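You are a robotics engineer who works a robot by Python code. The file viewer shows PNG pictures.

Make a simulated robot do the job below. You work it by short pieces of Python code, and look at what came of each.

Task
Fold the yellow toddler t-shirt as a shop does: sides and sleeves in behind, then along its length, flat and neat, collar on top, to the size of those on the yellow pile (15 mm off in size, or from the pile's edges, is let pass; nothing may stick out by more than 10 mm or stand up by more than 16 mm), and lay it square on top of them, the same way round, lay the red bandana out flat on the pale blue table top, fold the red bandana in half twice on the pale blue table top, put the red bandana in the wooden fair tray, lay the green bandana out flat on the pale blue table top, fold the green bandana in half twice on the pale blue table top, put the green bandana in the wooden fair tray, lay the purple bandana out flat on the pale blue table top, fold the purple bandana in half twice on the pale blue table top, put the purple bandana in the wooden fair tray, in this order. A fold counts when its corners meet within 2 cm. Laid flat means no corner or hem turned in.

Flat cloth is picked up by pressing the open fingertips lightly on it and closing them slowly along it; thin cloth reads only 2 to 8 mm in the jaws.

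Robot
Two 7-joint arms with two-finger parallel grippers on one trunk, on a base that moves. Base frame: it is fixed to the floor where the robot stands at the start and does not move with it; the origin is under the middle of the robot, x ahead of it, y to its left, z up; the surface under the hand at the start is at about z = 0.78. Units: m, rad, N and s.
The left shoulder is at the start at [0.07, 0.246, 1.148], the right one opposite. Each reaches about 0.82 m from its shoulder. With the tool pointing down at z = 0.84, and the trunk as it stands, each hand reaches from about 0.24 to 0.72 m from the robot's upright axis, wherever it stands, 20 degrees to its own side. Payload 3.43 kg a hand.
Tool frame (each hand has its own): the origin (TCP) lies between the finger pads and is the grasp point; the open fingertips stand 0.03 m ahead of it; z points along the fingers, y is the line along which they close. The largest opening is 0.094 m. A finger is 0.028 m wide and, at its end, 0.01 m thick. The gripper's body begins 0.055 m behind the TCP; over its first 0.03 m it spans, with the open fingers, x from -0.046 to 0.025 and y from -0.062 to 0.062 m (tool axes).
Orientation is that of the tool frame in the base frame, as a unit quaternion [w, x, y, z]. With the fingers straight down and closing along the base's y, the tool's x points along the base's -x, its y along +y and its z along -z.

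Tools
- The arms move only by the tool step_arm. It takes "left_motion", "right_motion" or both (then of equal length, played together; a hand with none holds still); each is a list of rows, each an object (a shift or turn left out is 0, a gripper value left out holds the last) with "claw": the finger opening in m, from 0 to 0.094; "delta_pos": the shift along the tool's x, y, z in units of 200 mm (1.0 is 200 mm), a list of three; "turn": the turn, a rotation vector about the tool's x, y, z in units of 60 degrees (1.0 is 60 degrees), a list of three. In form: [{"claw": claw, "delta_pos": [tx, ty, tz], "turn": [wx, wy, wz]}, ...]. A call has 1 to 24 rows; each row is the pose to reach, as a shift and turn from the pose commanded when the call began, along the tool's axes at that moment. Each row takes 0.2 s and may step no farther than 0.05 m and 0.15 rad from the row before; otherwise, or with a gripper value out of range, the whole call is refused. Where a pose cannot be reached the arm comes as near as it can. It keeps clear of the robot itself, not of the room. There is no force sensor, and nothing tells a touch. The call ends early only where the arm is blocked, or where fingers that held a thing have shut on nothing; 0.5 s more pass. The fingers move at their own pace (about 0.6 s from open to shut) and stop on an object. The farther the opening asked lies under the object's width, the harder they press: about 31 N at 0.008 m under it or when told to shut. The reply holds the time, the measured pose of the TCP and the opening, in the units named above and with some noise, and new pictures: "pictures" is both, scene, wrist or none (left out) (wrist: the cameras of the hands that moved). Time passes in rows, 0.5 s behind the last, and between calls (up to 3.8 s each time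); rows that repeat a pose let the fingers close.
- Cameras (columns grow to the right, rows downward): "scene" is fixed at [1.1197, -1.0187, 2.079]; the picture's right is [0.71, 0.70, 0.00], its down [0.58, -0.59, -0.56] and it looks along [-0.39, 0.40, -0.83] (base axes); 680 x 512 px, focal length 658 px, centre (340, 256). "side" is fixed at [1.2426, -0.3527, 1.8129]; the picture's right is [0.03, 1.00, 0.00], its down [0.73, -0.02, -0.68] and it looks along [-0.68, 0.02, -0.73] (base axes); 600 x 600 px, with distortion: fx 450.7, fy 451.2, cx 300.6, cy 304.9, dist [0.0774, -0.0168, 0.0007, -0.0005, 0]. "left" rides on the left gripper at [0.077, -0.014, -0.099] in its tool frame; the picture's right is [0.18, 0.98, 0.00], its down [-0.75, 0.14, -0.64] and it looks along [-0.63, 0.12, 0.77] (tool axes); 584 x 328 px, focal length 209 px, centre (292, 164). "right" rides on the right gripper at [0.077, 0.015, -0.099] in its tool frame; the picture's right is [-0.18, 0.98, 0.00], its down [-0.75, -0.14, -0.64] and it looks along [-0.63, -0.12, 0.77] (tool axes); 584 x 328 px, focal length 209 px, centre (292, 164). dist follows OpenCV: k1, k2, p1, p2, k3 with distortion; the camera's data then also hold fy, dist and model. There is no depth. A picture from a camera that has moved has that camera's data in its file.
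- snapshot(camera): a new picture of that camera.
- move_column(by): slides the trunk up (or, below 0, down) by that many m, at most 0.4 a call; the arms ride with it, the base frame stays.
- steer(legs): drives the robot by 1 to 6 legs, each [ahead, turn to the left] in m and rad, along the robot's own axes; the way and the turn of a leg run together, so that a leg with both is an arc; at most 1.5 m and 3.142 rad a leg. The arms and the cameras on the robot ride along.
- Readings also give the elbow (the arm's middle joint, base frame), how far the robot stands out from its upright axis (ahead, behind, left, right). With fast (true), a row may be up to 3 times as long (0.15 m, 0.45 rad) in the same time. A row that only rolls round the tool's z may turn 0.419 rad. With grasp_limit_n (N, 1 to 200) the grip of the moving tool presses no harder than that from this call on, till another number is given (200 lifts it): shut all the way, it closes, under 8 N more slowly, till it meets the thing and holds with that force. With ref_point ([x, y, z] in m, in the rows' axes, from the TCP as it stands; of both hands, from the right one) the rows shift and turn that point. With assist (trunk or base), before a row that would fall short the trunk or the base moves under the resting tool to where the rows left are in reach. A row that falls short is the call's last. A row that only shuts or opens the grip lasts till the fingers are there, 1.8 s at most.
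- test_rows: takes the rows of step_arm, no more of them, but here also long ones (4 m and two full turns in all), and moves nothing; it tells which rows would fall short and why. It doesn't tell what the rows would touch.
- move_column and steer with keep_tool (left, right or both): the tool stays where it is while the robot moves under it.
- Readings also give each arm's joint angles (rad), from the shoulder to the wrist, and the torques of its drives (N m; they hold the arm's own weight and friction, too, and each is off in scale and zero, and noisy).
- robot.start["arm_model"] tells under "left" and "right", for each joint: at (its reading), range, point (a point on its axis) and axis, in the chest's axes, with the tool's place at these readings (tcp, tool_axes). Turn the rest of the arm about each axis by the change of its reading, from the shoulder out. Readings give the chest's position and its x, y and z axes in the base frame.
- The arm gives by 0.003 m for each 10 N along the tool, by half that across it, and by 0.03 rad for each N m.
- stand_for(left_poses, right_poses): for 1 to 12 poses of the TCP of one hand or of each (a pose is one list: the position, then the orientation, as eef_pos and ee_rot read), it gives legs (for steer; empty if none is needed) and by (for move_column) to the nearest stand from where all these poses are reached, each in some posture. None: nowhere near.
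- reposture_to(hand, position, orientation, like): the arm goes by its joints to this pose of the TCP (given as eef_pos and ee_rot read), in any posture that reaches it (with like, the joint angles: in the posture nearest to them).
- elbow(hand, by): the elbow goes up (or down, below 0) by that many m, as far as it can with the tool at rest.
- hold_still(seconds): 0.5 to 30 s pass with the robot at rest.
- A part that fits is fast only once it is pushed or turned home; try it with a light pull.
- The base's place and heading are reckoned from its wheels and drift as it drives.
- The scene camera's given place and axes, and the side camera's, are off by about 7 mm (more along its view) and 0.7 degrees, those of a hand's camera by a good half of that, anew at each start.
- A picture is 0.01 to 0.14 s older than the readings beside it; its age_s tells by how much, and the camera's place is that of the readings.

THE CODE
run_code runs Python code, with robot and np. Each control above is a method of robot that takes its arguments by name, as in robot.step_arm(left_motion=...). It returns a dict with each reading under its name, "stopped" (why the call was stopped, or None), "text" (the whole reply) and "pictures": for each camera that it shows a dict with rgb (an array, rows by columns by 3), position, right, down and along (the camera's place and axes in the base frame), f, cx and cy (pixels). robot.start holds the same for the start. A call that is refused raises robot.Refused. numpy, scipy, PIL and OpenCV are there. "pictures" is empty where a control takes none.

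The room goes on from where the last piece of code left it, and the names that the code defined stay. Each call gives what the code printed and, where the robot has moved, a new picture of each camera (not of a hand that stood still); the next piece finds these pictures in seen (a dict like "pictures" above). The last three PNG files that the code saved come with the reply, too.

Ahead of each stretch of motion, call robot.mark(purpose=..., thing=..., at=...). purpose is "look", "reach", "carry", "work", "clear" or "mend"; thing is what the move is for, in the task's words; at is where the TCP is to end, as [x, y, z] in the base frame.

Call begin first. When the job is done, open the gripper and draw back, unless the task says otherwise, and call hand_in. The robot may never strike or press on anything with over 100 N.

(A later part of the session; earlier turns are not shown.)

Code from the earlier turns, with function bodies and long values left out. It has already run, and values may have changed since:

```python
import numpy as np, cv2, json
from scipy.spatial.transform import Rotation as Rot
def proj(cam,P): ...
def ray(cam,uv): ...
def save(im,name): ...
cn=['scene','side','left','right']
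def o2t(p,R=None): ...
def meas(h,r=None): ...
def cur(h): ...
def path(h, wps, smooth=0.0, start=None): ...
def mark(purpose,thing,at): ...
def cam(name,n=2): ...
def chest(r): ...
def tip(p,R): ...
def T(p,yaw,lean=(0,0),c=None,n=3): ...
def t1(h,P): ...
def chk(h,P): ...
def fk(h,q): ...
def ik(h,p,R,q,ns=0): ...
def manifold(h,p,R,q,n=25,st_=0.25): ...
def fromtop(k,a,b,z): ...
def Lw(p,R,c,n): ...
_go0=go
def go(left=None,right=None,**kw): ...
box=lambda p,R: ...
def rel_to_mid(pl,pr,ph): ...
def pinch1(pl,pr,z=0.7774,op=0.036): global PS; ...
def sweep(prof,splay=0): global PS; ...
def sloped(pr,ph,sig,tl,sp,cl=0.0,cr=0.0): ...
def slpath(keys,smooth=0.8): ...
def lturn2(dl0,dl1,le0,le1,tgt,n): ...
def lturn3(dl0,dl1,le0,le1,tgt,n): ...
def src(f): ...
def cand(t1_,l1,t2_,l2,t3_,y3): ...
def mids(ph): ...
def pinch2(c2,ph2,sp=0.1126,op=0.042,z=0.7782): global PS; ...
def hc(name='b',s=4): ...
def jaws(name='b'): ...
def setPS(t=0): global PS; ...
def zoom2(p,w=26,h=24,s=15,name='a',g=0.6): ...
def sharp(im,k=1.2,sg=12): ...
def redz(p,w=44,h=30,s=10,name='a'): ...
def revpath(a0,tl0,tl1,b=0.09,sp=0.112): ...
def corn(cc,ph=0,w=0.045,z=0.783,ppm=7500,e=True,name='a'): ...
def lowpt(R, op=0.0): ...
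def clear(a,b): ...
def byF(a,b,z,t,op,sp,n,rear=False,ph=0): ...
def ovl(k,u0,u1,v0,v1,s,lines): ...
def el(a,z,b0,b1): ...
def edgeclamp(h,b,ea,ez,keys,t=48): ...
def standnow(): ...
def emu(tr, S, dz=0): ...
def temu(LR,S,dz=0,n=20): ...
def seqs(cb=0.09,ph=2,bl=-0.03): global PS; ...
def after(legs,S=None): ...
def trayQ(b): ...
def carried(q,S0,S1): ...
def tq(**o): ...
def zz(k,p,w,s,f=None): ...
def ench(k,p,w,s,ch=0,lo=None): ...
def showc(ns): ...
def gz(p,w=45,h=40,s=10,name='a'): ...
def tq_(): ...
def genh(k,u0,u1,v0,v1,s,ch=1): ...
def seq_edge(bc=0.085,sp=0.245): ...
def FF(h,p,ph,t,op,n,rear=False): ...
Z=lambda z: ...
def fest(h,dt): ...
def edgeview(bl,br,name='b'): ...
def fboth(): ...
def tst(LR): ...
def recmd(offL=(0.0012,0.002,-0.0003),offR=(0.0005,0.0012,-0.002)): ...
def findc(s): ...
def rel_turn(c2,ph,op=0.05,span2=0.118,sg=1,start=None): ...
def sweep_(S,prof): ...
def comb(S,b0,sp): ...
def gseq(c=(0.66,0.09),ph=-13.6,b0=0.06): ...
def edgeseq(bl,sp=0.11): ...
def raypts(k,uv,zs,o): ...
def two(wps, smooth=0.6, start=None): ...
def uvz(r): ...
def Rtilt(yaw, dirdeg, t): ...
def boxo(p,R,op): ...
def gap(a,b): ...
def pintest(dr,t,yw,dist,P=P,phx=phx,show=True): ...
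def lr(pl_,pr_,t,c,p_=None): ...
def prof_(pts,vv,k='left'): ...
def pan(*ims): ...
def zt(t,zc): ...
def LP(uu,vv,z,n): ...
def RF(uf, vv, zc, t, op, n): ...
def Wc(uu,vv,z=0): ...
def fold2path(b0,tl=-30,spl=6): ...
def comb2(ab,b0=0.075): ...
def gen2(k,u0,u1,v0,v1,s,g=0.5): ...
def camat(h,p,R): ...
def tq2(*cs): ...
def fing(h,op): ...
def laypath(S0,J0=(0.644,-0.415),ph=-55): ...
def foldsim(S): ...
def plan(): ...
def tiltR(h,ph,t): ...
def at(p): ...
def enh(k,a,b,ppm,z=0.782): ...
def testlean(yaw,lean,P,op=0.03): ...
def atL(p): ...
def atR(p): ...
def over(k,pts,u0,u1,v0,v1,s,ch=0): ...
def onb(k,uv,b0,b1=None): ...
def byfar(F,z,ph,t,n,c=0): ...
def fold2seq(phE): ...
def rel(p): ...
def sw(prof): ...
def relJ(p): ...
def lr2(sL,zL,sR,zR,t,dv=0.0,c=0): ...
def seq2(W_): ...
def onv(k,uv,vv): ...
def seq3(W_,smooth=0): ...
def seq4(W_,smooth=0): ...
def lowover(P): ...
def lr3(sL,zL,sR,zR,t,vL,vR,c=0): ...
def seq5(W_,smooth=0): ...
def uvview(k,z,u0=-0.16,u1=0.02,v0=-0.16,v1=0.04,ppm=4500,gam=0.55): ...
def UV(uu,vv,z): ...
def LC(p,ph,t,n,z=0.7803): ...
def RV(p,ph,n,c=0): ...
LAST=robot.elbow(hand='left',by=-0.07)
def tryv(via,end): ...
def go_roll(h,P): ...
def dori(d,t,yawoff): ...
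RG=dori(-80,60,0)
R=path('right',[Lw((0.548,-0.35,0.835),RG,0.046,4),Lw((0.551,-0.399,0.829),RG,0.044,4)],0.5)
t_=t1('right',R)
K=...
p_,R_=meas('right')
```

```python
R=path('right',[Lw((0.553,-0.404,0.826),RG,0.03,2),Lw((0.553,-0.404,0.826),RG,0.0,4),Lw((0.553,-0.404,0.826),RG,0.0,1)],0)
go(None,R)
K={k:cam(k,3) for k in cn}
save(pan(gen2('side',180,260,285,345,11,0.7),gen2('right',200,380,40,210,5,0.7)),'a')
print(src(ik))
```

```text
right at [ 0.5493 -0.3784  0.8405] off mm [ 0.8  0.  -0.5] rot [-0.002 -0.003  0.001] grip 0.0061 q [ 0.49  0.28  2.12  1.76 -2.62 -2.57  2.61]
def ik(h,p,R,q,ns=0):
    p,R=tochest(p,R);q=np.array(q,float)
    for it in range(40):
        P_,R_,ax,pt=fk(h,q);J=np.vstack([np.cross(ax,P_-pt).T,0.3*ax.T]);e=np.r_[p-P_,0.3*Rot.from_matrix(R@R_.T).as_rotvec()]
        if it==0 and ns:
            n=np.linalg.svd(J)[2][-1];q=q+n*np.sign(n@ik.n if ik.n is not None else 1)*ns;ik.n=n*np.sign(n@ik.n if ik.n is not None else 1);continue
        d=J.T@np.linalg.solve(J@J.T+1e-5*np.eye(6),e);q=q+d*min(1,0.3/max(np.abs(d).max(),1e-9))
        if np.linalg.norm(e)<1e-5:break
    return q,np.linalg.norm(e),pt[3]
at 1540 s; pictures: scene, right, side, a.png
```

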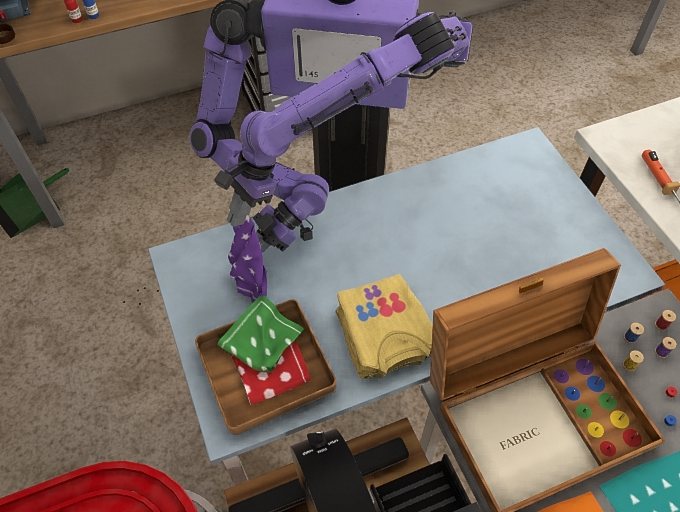

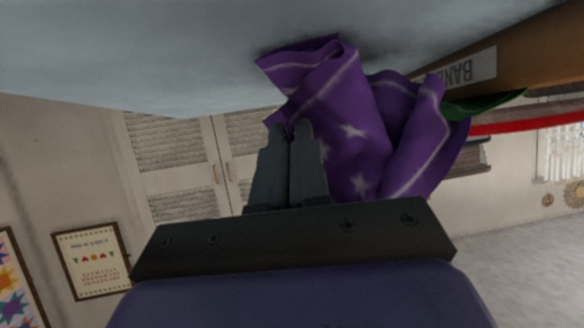

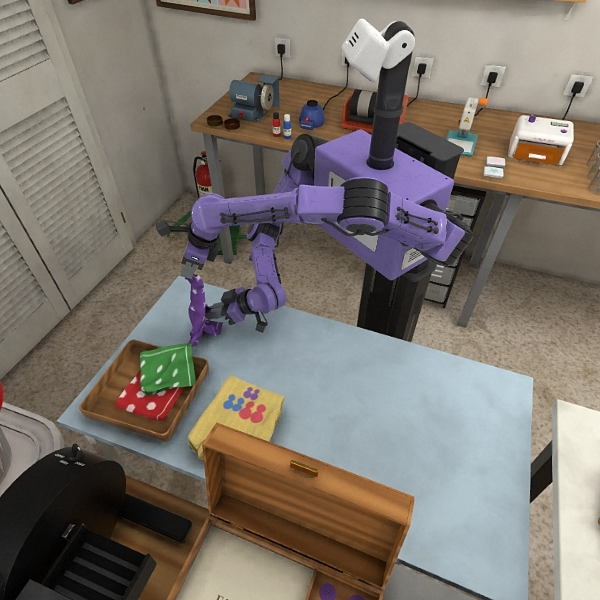

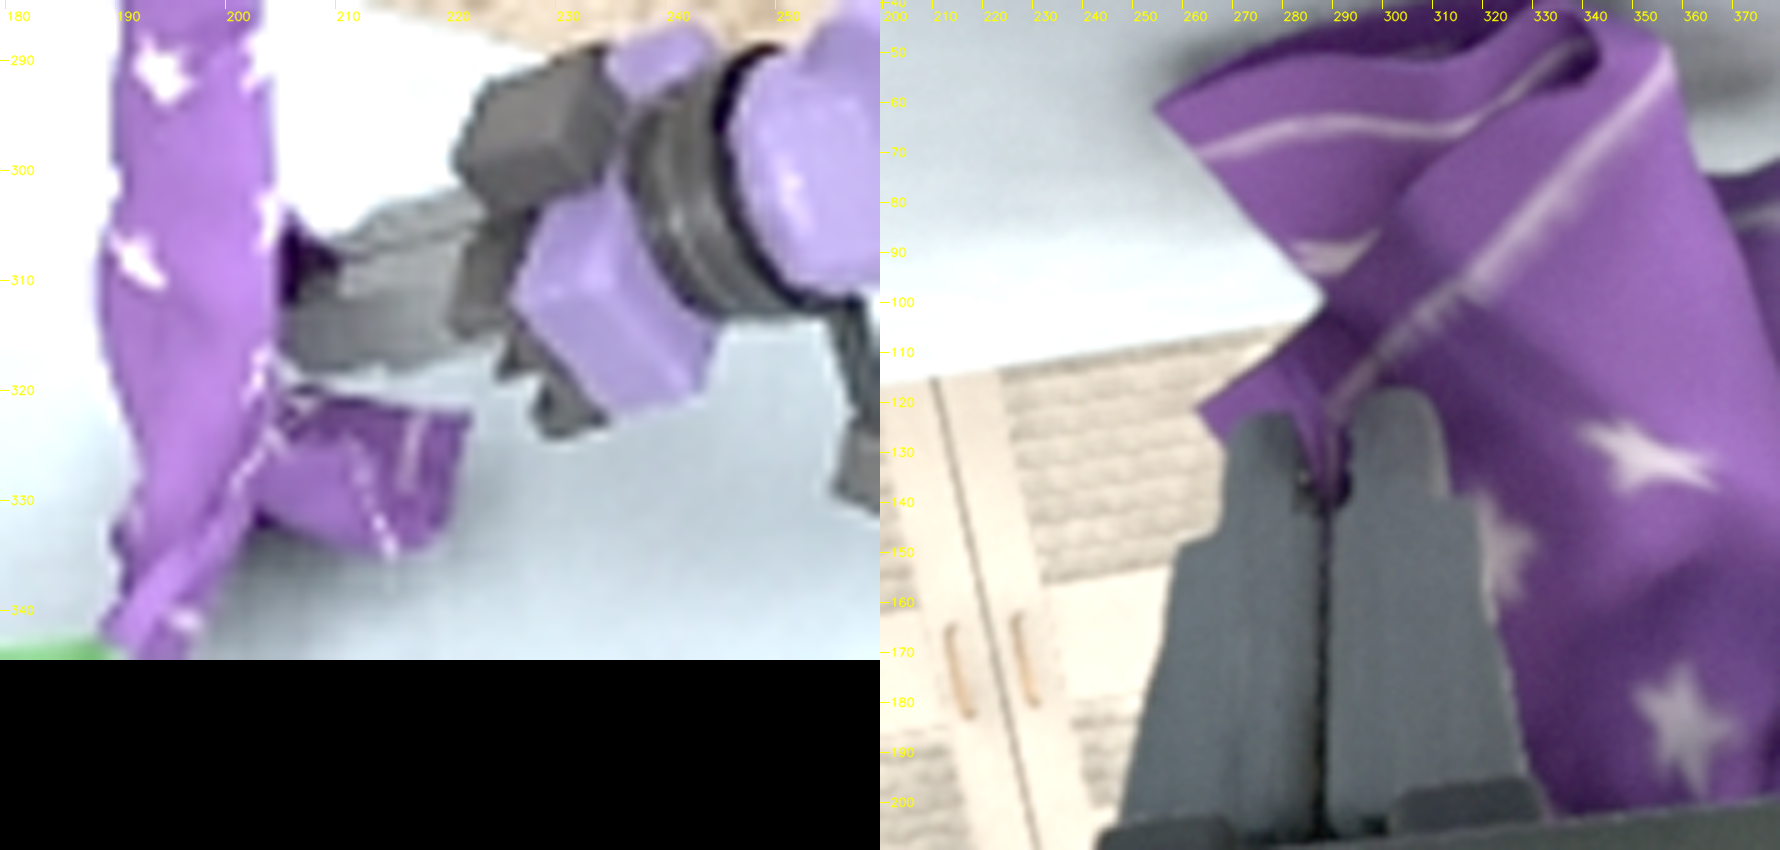

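```python
print(robot.snapshot(camera='side')['right_grip_width'] if 'right_grip_width' in robot.snapshot(camera='side') else 'no reading')
L=path('left',[T((0.603,-0.397,1.018),32,(4,-24),None,10),T((0.615,-0.388,1.022),-44,(6,-23),None,10),T((0.628,-0.38,1.025),-120,(8,-22),None,10)],0.7)
R=path('right',[Lw((0.51,-0.39,0.865),dori(-75,45,15),None,8),Lw((0.46,-0.385,0.945),dori(-75,25,45),None,10),T((0.438,-0.38,1.048),0,(0,-10),None,12)],1.0)
print(tst((L,R)),[gap(a,b) for a,b in zip(L,R)],chk('right',R),chk('left',L))
print([round(float(np.linalg.norm((a[0]+0.03*a[1][:,2])-(b[0]+0.03*b[1][:,2]))),3) for a,b in zip(L,R)])
print(src(_go0))
```

```text
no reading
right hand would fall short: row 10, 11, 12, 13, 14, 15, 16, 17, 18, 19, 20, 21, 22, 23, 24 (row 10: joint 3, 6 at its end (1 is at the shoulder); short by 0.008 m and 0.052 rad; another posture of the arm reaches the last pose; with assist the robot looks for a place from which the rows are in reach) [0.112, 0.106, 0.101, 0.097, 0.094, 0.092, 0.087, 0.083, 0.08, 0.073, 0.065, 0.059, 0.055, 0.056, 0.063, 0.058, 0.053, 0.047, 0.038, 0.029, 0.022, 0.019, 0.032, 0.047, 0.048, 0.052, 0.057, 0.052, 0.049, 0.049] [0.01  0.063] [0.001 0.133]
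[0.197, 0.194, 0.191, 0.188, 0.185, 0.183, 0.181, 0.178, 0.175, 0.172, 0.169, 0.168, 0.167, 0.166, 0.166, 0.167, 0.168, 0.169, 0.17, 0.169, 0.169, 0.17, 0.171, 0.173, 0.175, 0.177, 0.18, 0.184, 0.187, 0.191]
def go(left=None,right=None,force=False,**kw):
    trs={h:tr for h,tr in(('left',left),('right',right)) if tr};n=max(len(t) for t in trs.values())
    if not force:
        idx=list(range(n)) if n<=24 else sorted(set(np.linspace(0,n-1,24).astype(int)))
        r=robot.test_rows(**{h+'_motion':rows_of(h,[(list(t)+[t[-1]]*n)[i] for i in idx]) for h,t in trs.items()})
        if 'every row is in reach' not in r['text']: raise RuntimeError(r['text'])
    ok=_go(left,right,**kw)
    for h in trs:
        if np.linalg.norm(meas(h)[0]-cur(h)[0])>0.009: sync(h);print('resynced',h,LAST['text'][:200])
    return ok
at 1545 s; pictures: scene, side
```

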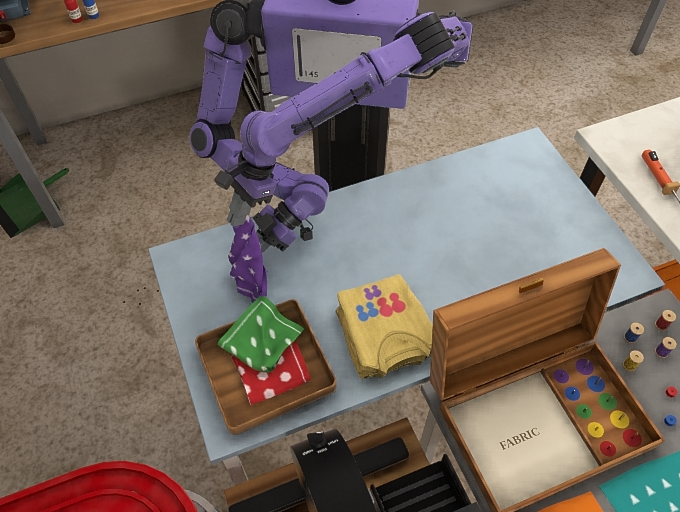

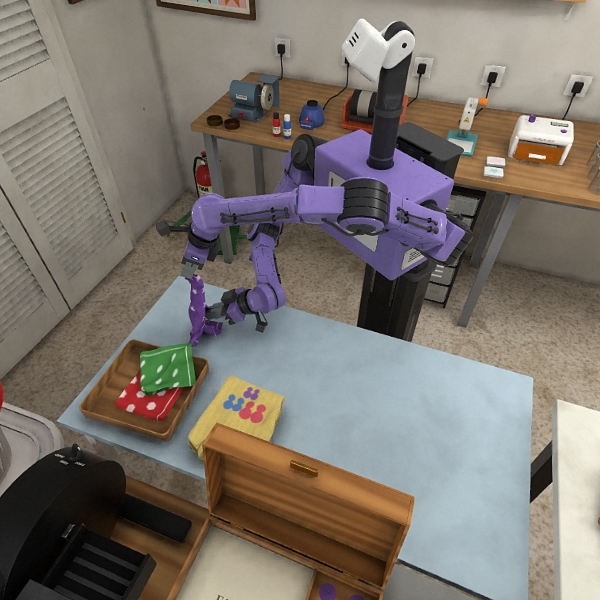

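```python
p_,R_,_=cur('right')
manifold('right',p_,R_,LAST['right_joint angles'],n=9,st_=0.3)
for end in [Lw((0.50,-0.40,0.855),dori(-45,35,10),None,10),Lw((0.49,-0.42,0.86),dori(-30,25,15),None,10),Lw((0.48,-0.44,0.87),dori(0,15,0),None,12)]:
    P=path('right',[end,T((0.45,-0.40,0.95),0,(5,0),None,6),T((0.438,-0.38,1.048),0,(0,-5),None,6)],0.5);print(t1('right',P))
```

```text
dir 1
[ 0.57  0.33  2.03  1.76 -2.42 -2.67  2.76] margin 0.20 [ 0.23 -0.31 -0.23]
[ 0.67  0.37  1.93  1.76 -2.23 -2.75  2.93] margin 0.08 [ 0.25 -0.32 -0.21]
[ 0.77  0.4   1.82  1.76 -2.04 -2.81  3.08] margin -0.08 [ 0.27 -0.33 -0.19]
[ 0.9   0.42  1.69  1.76 -1.86 -2.84  3.23] margin -0.22 [ 0.29 -0.34 -0.17]
[ 1.05  0.42  1.53  1.76 -1.72 -2.8   3.32] margin -0.32 [ 0.31 -0.34 -0.14]
[ 1.21  0.4   1.36  1.76 -1.63 -2.69  3.36] margin -0.36 [ 0.33 -0.33 -0.1 ]
[ 1.38  0.36  1.18  1.76 -1.57 -2.53  3.37] margin -0.37 [ 0.34 -0.32 -0.06]
[ 1.53  0.28  1.02  1.76 -1.52 -2.36  3.37] margin -0.36 [ 0.35 -0.3  -0.03]
[ 1.67  0.18  0.87  1.76 -1.47 -2.17  3.35] margin -0.35 [ 0.36 -0.28  0.01]
dir -1
[ 0.4   0.23  2.21  1.76 -2.81 -2.47  2.45] margin 0.05 [ 0.2  -0.29 -0.26]
[ 0.32  0.16  2.3   1.76 -3.   -2.36  2.29] margin -0.13 [ 0.18 -0.27 -0.27]
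[ 0.24  0.09  2.39  1.76 -3.18 -2.25  2.15] margin -0.32 [ 0.16 -0.25 -0.28]
[ 0.17 -0.    2.47  1.76 -3.37 -2.12  2.01] margin -0.51 [ 0.14 -0.23 -0.28]
[ 0.1  -0.1   2.55  1.76 -3.55 -1.98  1.88] margin -0.69 [ 0.12 -0.2  -0.28]
[ 0.03 -0.21  2.63  1.76 -3.73 -1.84  1.76] margin -0.87 [ 0.1  -0.17 -0.28]
[-0.04 -0.33  2.71  1.76 -3.91 -1.69  1.65] margin -1.05 [ 0.09 -0.14 -0.27]
[-0.09 -0.46  2.78  1.76 -4.09 -1.54  1.55] margin -1.22 [ 0.07 -0.11 -0.26]
[-0.15 -0.59  2.86  1.76 -4.26 -1.38  1.48] margin -1.40 [ 0.06 -0.08 -0.24]
every row is in reach
every row is in reach
every row is in reach
at 1545 s; pictures: scene, side
```

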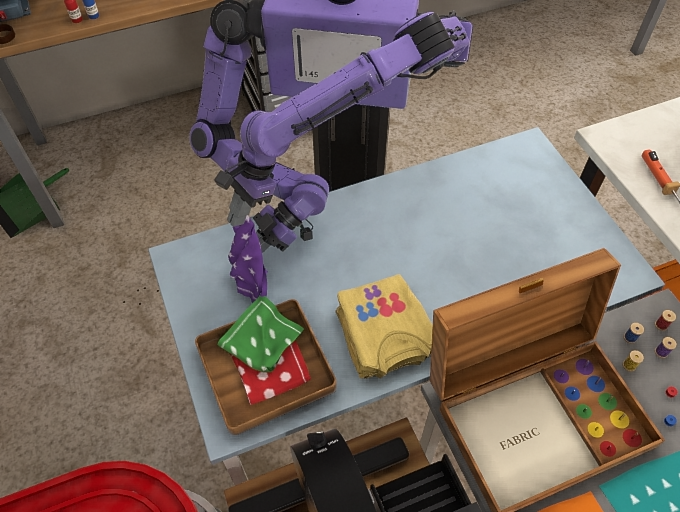

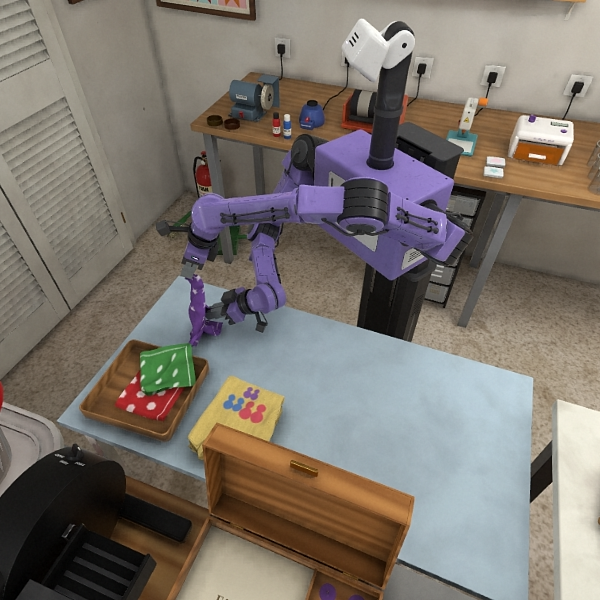

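```python
L=path('left',[T((0.603,-0.397,1.016),32,(4,-24),None,9),T((0.615,-0.39,1.018),-44,(4,-23),None,9),T((0.626,-0.383,1.022),-120,(5,-22),None,9),T((0.632,-0.38,1.025),-130,(5,-22),None,5)],0.7)
R=path('right',[Lw((0.505,-0.405,0.858),dori(-40,36,10),None,11),Lw((0.475,-0.405,0.90),dori(-15,25,10),None,8),T((0.448,-0.395,0.97),0,(10,-3),None,6),T((0.438,-0.385,1.048),0,(2,-5),None,7)],1.0)
t_=tst((L,R));print(t_,[gap(a,b) for a,b in zip(L,R)],chk('right',R),chk('left',L))
print([round(float(np.linalg.norm((a[0]+0.03*a[1][:,2])-(b[0]+0.03*b[1][:,2]))),3) for a,b in zip(L,R)])
if t_.startswith('every') and min(gap(a,b) for a,b in zip(L,R))>0.05:
    mark('mend','purple bandana',R[-1][0])
    go(L,R)
    K={k:cam(k,3) for k in cn}
    save(pan(gen2('side',160,270,225,360,7,0.7),gen2('scene',190,310,150,315,6,0.7)),'a')
    save(pan(gen2('left',180,420,20,210,4,0.7),gen2('right',180,420,20,210,4,0.7)),'b')
```

```text
every row is in reach [0.112, 0.107, 0.103, 0.1, 0.099, 0.099, 0.1, 0.101, 0.097, 0.093, 0.094, 0.099, 0.101, 0.103, 0.107, 0.104, 0.1, 0.094, 0.092, 0.09, 0.084, 0.081, 0.08, 0.082, 0.073, 0.068, 0.065, 0.064, 0.064, 0.063, 0.063, 0.063] [0.013 0.084] [0.002 0.148]
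[0.199, 0.196, 0.194, 0.192, 0.191, 0.189, 0.188, 0.187, 0.187, 0.187, 0.187, 0.186, 0.185, 0.184, 0.184, 0.184, 0.184, 0.184, 0.183, 0.182, 0.181, 0.18, 0.18, 0.181, 0.182, 0.183, 0.184, 0.185, 0.186, 0.189, 0.192, 0.195]
left at [ 0.6166 -0.374   1.0484] off mm [-12.9  -5.3  -4.3] rot [-0.097  0.385  0.944] grip 0.002 q [ 1.97  0.08  1.3   1.3   1.52  1.28 -3.01]
right at [ 0.45   -0.3957  0.9752] off mm [  13.   -13.3 -102.7] rot [ 0.02  -0.23  -0.018] grip 0.0061 q [ 1.08  1.15  2.15  2.31 -1.19 -1.96  1.19]
resynced left t: 1551.0
left_eef_pos: [0.4205, -0.5867, 1.0484]
left_ee_rot: [0.121, 0.718, 0.667, -0.16]
left_grip_width: 0.002
left_joint angles: [1.972, 0.082, 1.295, 1.3, 1.518, 1.278, -3.012]
left_joint torque
resynced right t: 1551.0
left_eef_pos: [0.4205, -0.5867, 1.0484]
left_ee_rot: [0.121, 0.718, 0.667, -0.16]
left_grip_width: 0.002
left_joint angles: [1.972, 0.082, 1.295, 1.3, 1.518, 1.278, -3.012]
left_joint torque
at 1556 s; pictures: scene, right, left, side, a.png, b.png
```

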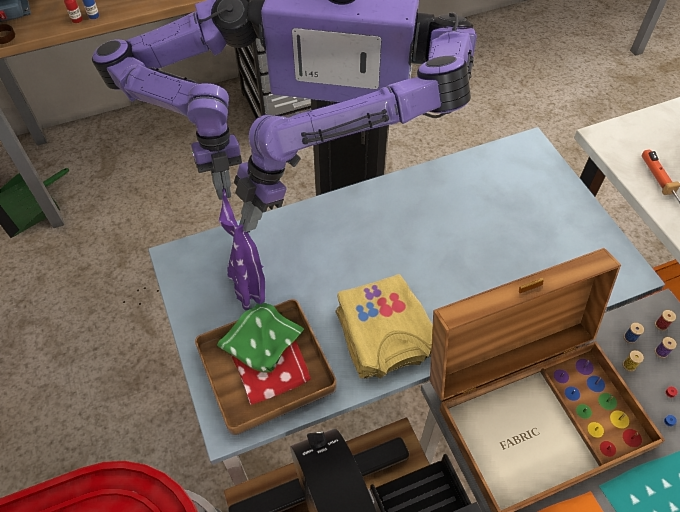

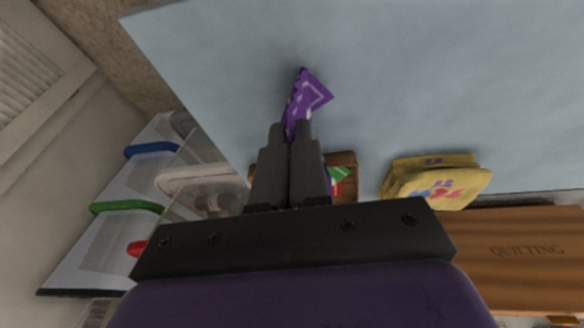

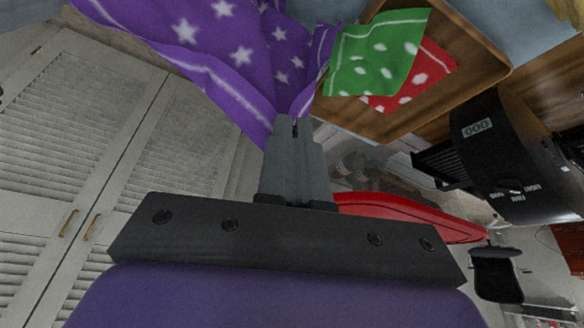

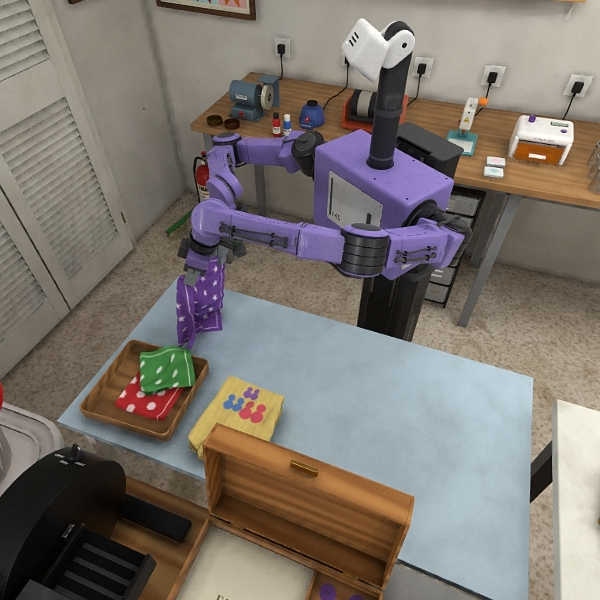

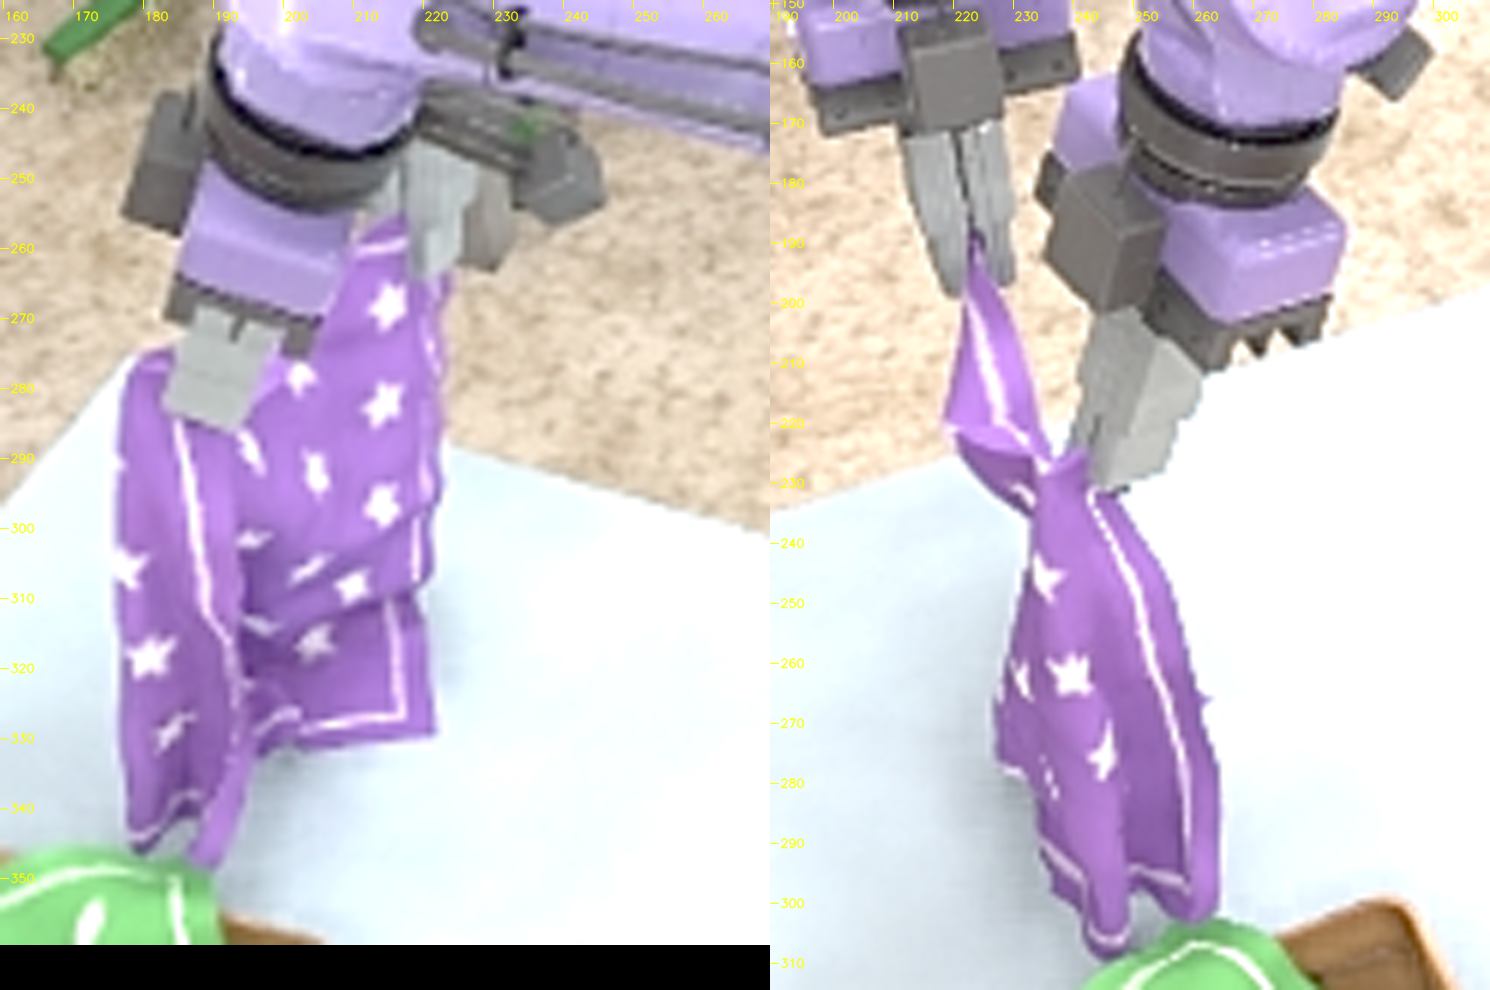

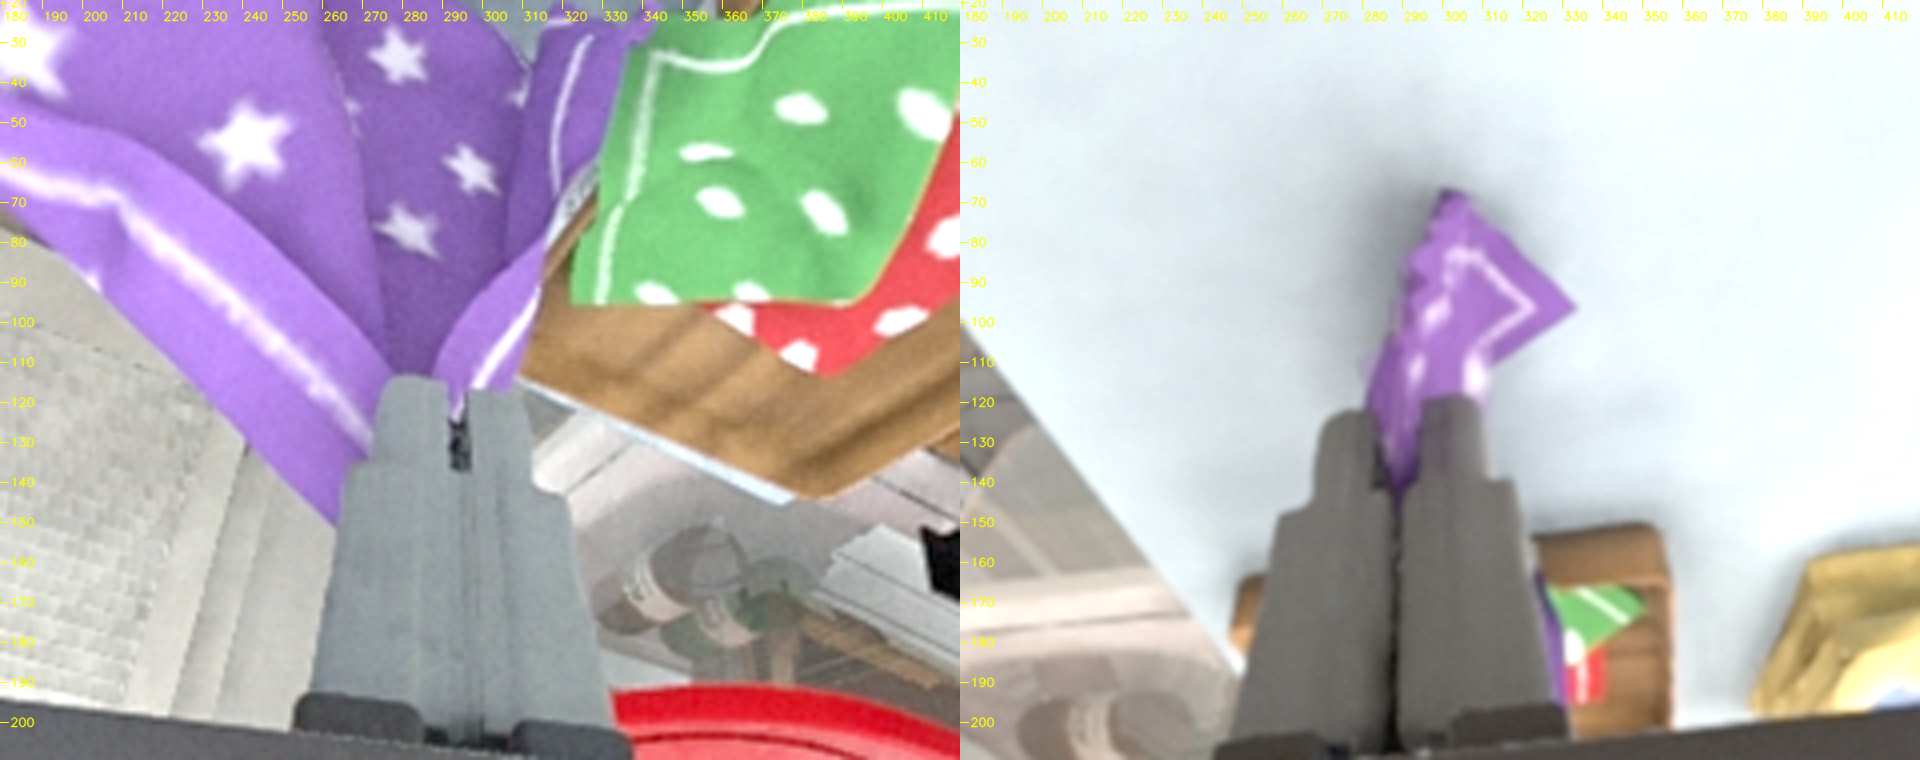

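```python
pL,RL0,_=cur('left');tipL=pL+0.03*RL0[:,2];print(tipL,LAST['left_elbow'])
def aligned(tp,q):
    R_=cur('left')[1].copy();pc,Rc=chest(LAST)
    for it in range(30):
        q,e,el=ik('left',tip(tp,R_),R_,q)
        P_,Rf,ax,pt=fk('left',q);f=pt[5]-pt[4];f/=np.linalg.norm(f);zt=Rf[:,2]
        fT=o2t(np.zeros(3),Rc)[1]@f;rv=np.cross(R_[:,2],fT)
        R_=Rot.from_rotvec(0.25*rv).as_matrix()@R_
    return R_,q
R1,q1=aligned(np.array([0.625,-0.385,1.022]),LAST['left_joint angles']);print(np.round(R1[:,2],3),np.round(q1,2))
R2=R1@Rot.from_euler('z',120,degrees=True).as_matrix()
L=path('left',[Lw((0.625,-0.385,1.022),R1,None,6),Lw((0.628,-0.383,1.022),R2,None,12),T((0.632,-0.382,1.025),-190,(12,-25),None,6)],0)
R=path('right',[T((0.448,-0.395,0.985),0,(8,-3),None,6),T((0.438,-0.388,1.045),0,(2,-5),None,12),T((0.434,-0.385,1.05),0,(2,-5),None,6)],0.7)
print(tst((L,R)),[gap(a,b) for a,b in zip(L,R)],chk('left',L))
```

```text
[ 0.61922765 -0.38551731  1.02081288] [0.574, -0.209, 1.246]
[-0.135 -0.981 -0.14 ] [ 1.44  0.59  1.48  1.73  1.44  0.   -2.79]
every row is in reach [0.076, 0.076, 0.078, 0.083, 0.092, 0.102, 0.103, 0.097, 0.093, 0.094, 0.1, 0.111, 0.123, 0.13, 0.131, 0.125, 0.116, 0.111, 0.102, 0.095, 0.088, 0.081, 0.076, 0.071] [0.005 0.176]
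at 1560 s; pictures: scene, side
```

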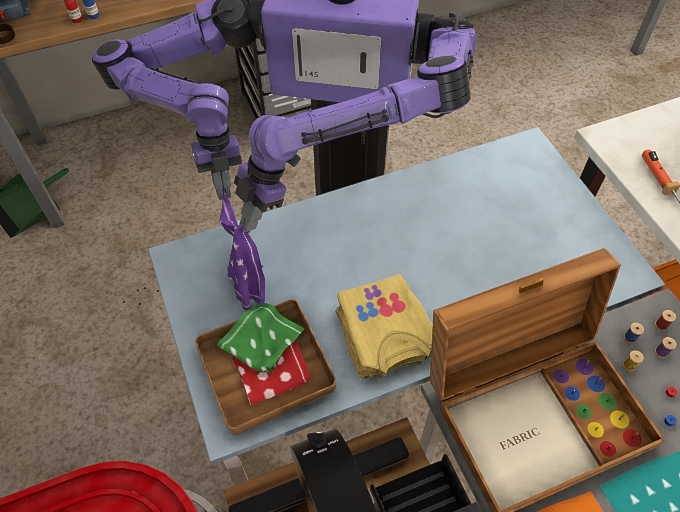

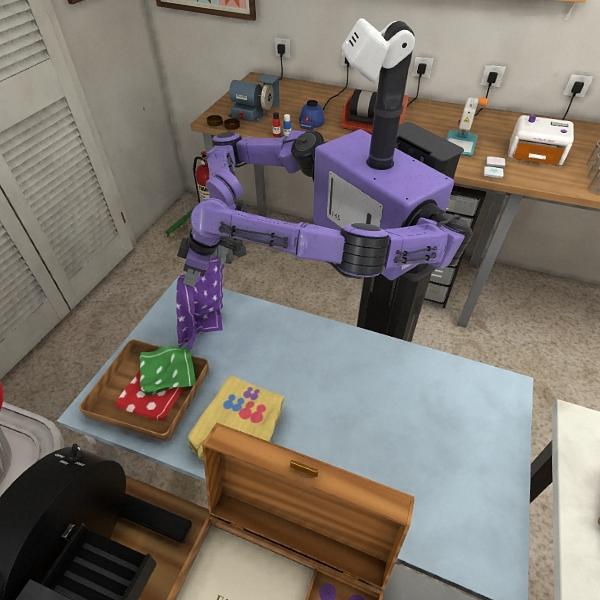

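```python
L=path('left',[Lw((0.625,-0.385,1.012),R1,None,8),Lw((0.628,-0.383,1.012),R2,None,15)],0)
R=path('right',[T((0.448,-0.395,0.985),0,(8,-3),None,8),T((0.438,-0.388,1.04),0,(2,-5),None,15)],0.7)
t_=tst((L,R));print(t_,chk('left',L))
if t_.startswith('every'):
    go(L,R)
    print(LAST['left_elbow'],LAST["left joints allow a turn about the tool's z of"])
    L=path('left',[T((0.632,-0.382,1.022),-195,(12,-22),None,10)],0);print(t1('left',L),chk('left',L))
```

```text
every row is in reach [0.005 0.14 ]
left at [ 0.6322 -0.3536  1.016 ] off mm [ 0.1 -0.1 -0.2] rot [-0.007  0.    -0.007] grip 0.002 q [ 1.39  0.6   1.52  1.72 -0.44 -0.03 -3.03]
right at [ 0.4374 -0.386   1.0688] off mm [ 0.4 -0.6 -1.1] rot [-0.002  0.001  0.003] grip 0.0061 q [ 1.58  1.01  1.94  2.15 -0.5  -2.45  1.54]
[0.679, -0.111, 1.09] [0.873, -6.283]
every row is in reach [0.004 0.11 ]
at 1571 s; pictures: scene, right, left, side
```

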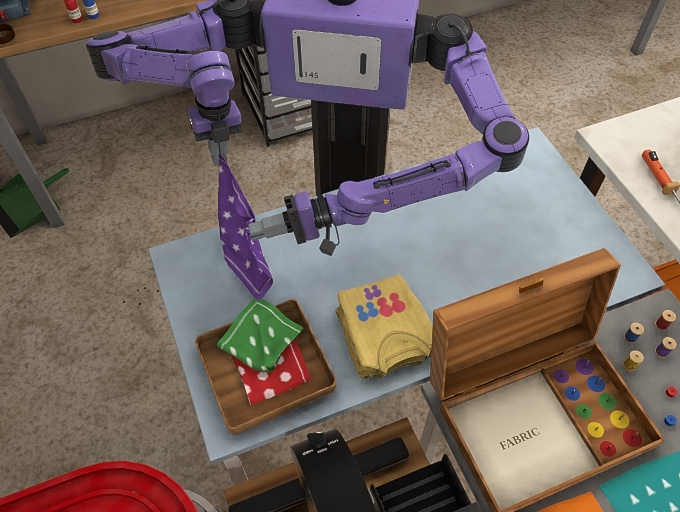

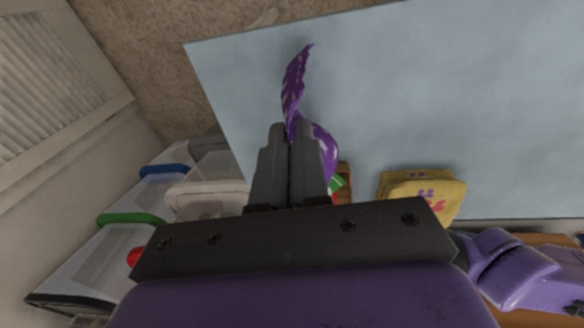

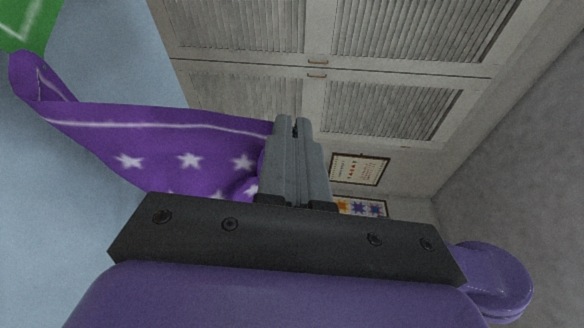

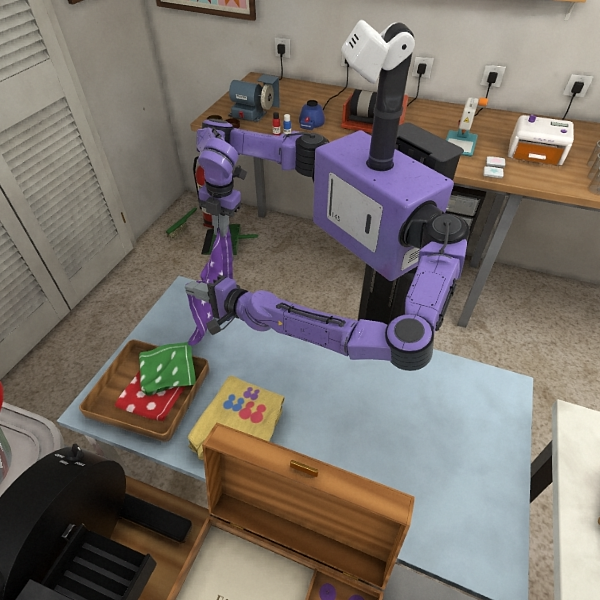

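```python
R=path('right',[T((0.425,-0.385,1.045),0,(2,-5),None,10)],0)
go(L,R)
print(LAST['left_elbow'],LAST["left joints allow a turn about the tool's z of"])
K={k:cam(k,3) for k in cn}
save(pan(gen2('side',160,270,225,360,7,0.7),gen2('scene',190,310,140,315,5,0.7)),'a')
save(pan(gen2('left',130,420,20,210,4,0.7),gen2('right',230,380,20,210,4,0.7)),'b')
```

```text
left at [ 0.6254 -0.3707  1.049 ] off mm [-0.5  0.1 -0.2] rot [-0.007 -0.005 -0.007] grip 0.002 q [ 2.38 -0.15  0.78  1.35 -0.45 -0.89 -1.62]
right at [ 0.4241 -0.3822  1.0743] off mm [ 0.1  0.2 -0.6] rot [-0.002  0.001  0.003] grip 0.0061 q [ 1.62  1.04  1.93  2.19 -0.46 -2.45  1.55]
[0.492, -0.195, 1.3271] [1.745, -0.873]
at 1579 s; pictures: scene, right, left, side, a.png, b.png
```

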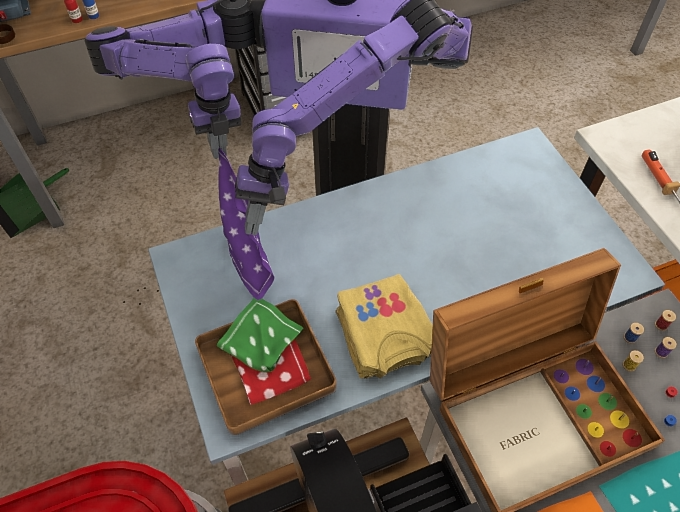

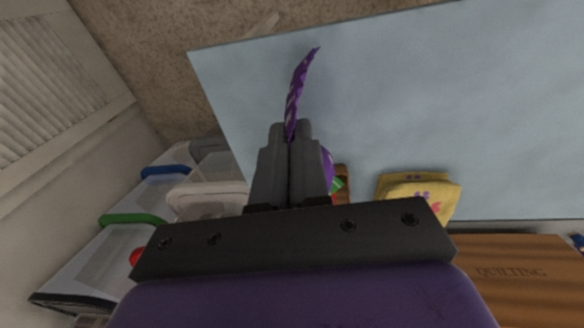

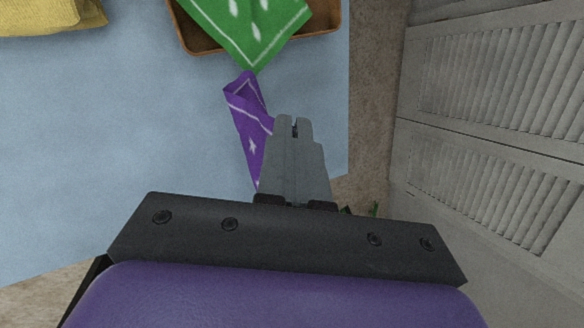

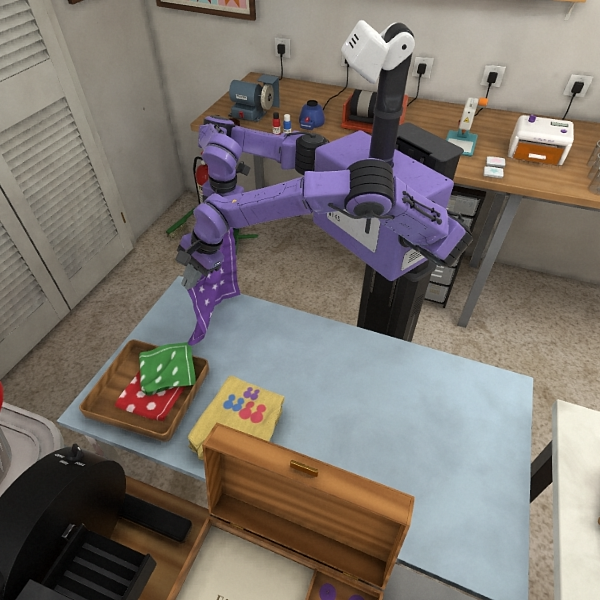

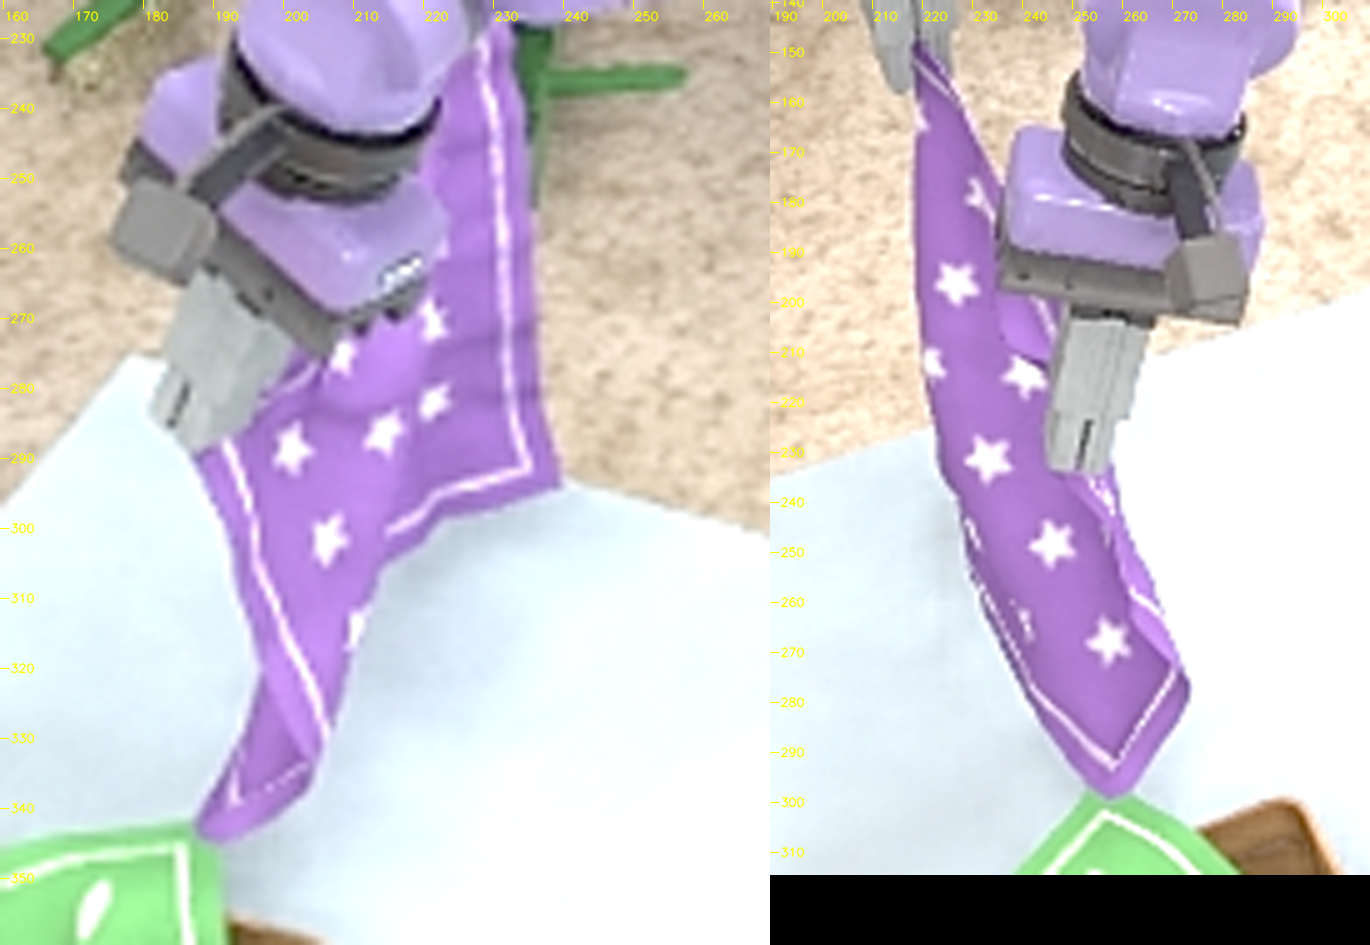

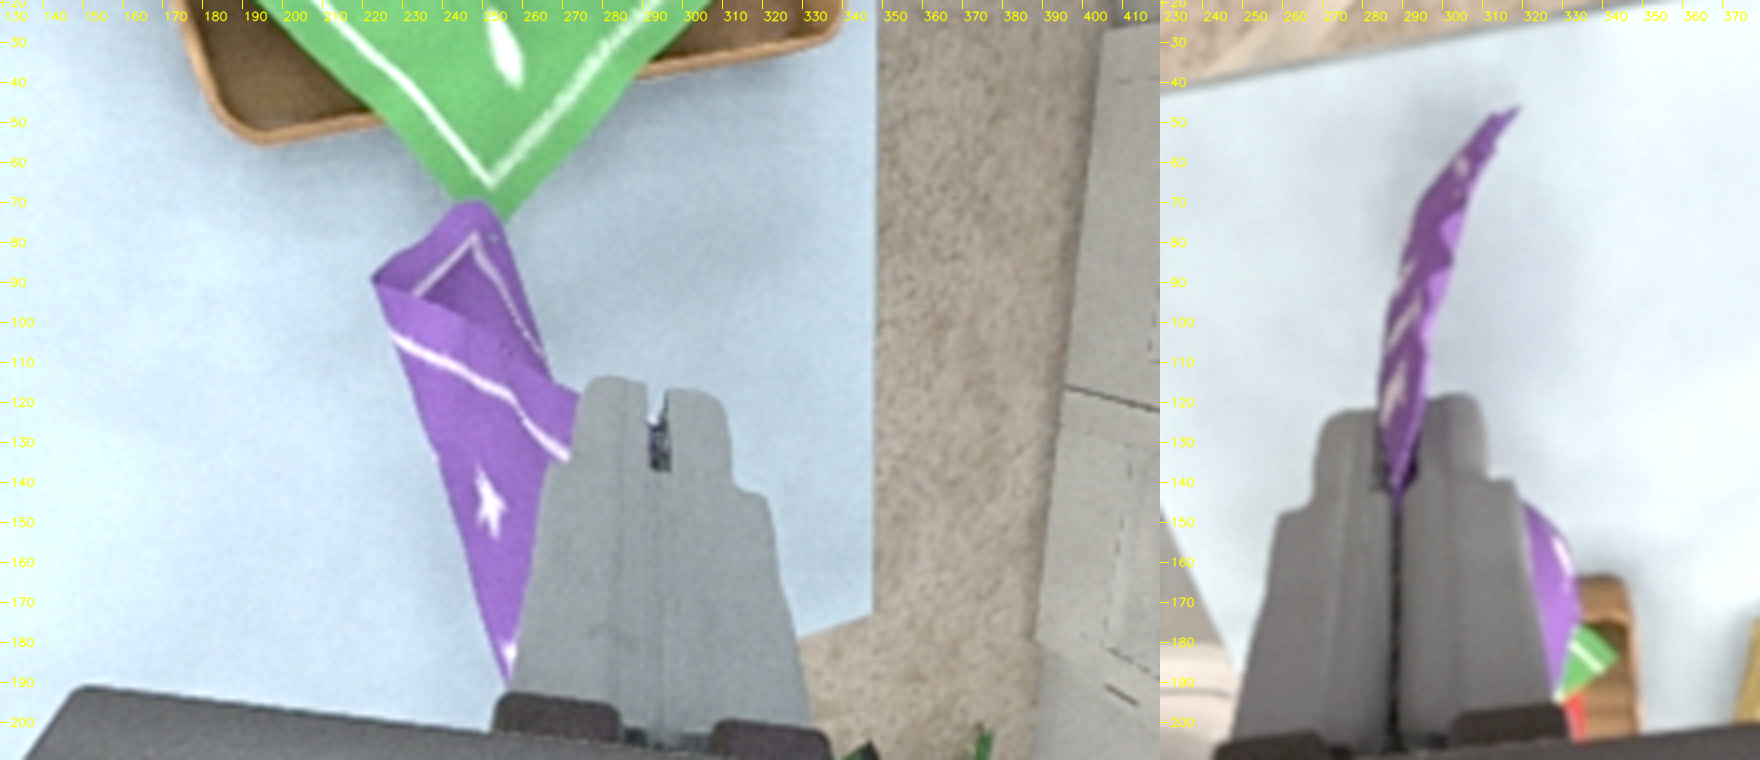

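```python
print('Pd',tq(side=(240,294.3),right=(318,46)))
print('J',tq(side=(189,342.5),scene=(257.5,298.5),left=(252,72)))
print('edge mid',tq(side=(212,305),scene=(227.5,251)))
print('Pb-J bend',tq(side=(203.5,336),scene=(273.5,277),left=(222,89)))
for uv in [(312,48),(300,62),(293,72),(288,88)]:
    r=ray(K['right'],np.array(uv,float));r/=np.linalg.norm(r);t=(0.425-K['right']['position'][0])/r[0];print(uv,np.round(K['right']['position']+r*t,3))
```

```text
Pd (array([ 0.4272, -0.362 ,  0.7962]), [0.6, 0.6])
J (array([ 0.665 , -0.3983,  0.8199]), [1.9, 2.4, 3.6])
edge mid (array([ 0.4988, -0.4205,  0.7955]), [0.5, 0.5])
Pb-J bend (array([ 0.6525, -0.3508,  0.8586]), [1.8, 1.8, 1.0])
(312, 48) [ 0.425 -0.372  0.813]
(300, 62) [ 0.425 -0.387  0.874]
(293, 72) [ 0.425 -0.393  0.91 ]
(288, 88) [ 0.425 -0.394  0.957]
at 1579 s; pictures: none, as the robot has not moved
```

```python
bs=[-0.41,-0.44,-0.405,-0.365,-0.33,-0.30,-0.275];zs=[1.045,1.044,1.033,1.018,1.004,0.99,0.975]
bl=[-0.395,-0.41,-0.39,-0.36,-0.33,-0.305,-0.283];zl=[1.02,1.018,1.012,1.002,0.99,0.977,0.963]
R=path('right',[T((0.428,b,z),0,(2,-5-i*1.5),None,1) for i,(b,z) in enumerate(zip(bs,zs))],0)
L=path('left',[T((0.633+0.0005*i,b,z),-195-i,(12-i,-22),None,1) for i,(b,z) in enumerate(zip(bl,zl))],0)
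t_=tst((L,R));print(t_,[gap(a,b) for a,b in zip(L,R)])
if t_.startswith('every'):
    mark('mend','purple bandana',R[-1][0])
    go(L,R)
    K={k:cam(k,3) for k in cn}
    save(pan(gen2('side',170,300,255,365,7,0.7),gen2('scene',200,330,170,315,6,0.7)),'a')
    save(pan(gen2('left',180,440,20,210,4,0.7),gen2('right',180,380,20,210,4,0.7)),'b')
```

```text
every row is in reach [0.074, 0.076, 0.078, 0.08, 0.082, 0.084, 0.087]
left at [ 0.633  -0.2725  0.99  ] off mm [ 0.1 -0.7 -0.7] rot [-0.003  0.001 -0.005] grip 0.002 q [ 2.42  0.12  0.7   1.76 -0.6  -0.65 -1.78]
right at [ 0.427  -0.2677  1.0037] off mm [ 0.   0.  -0.4] rot [-0.001  0.003 -0.002] grip 0.0061 q [ 1.64  0.7   1.7   2.34 -0.68 -2.36  1.97]
at 1582 s; pictures: scene, right, left, side, a.png, b.png
```

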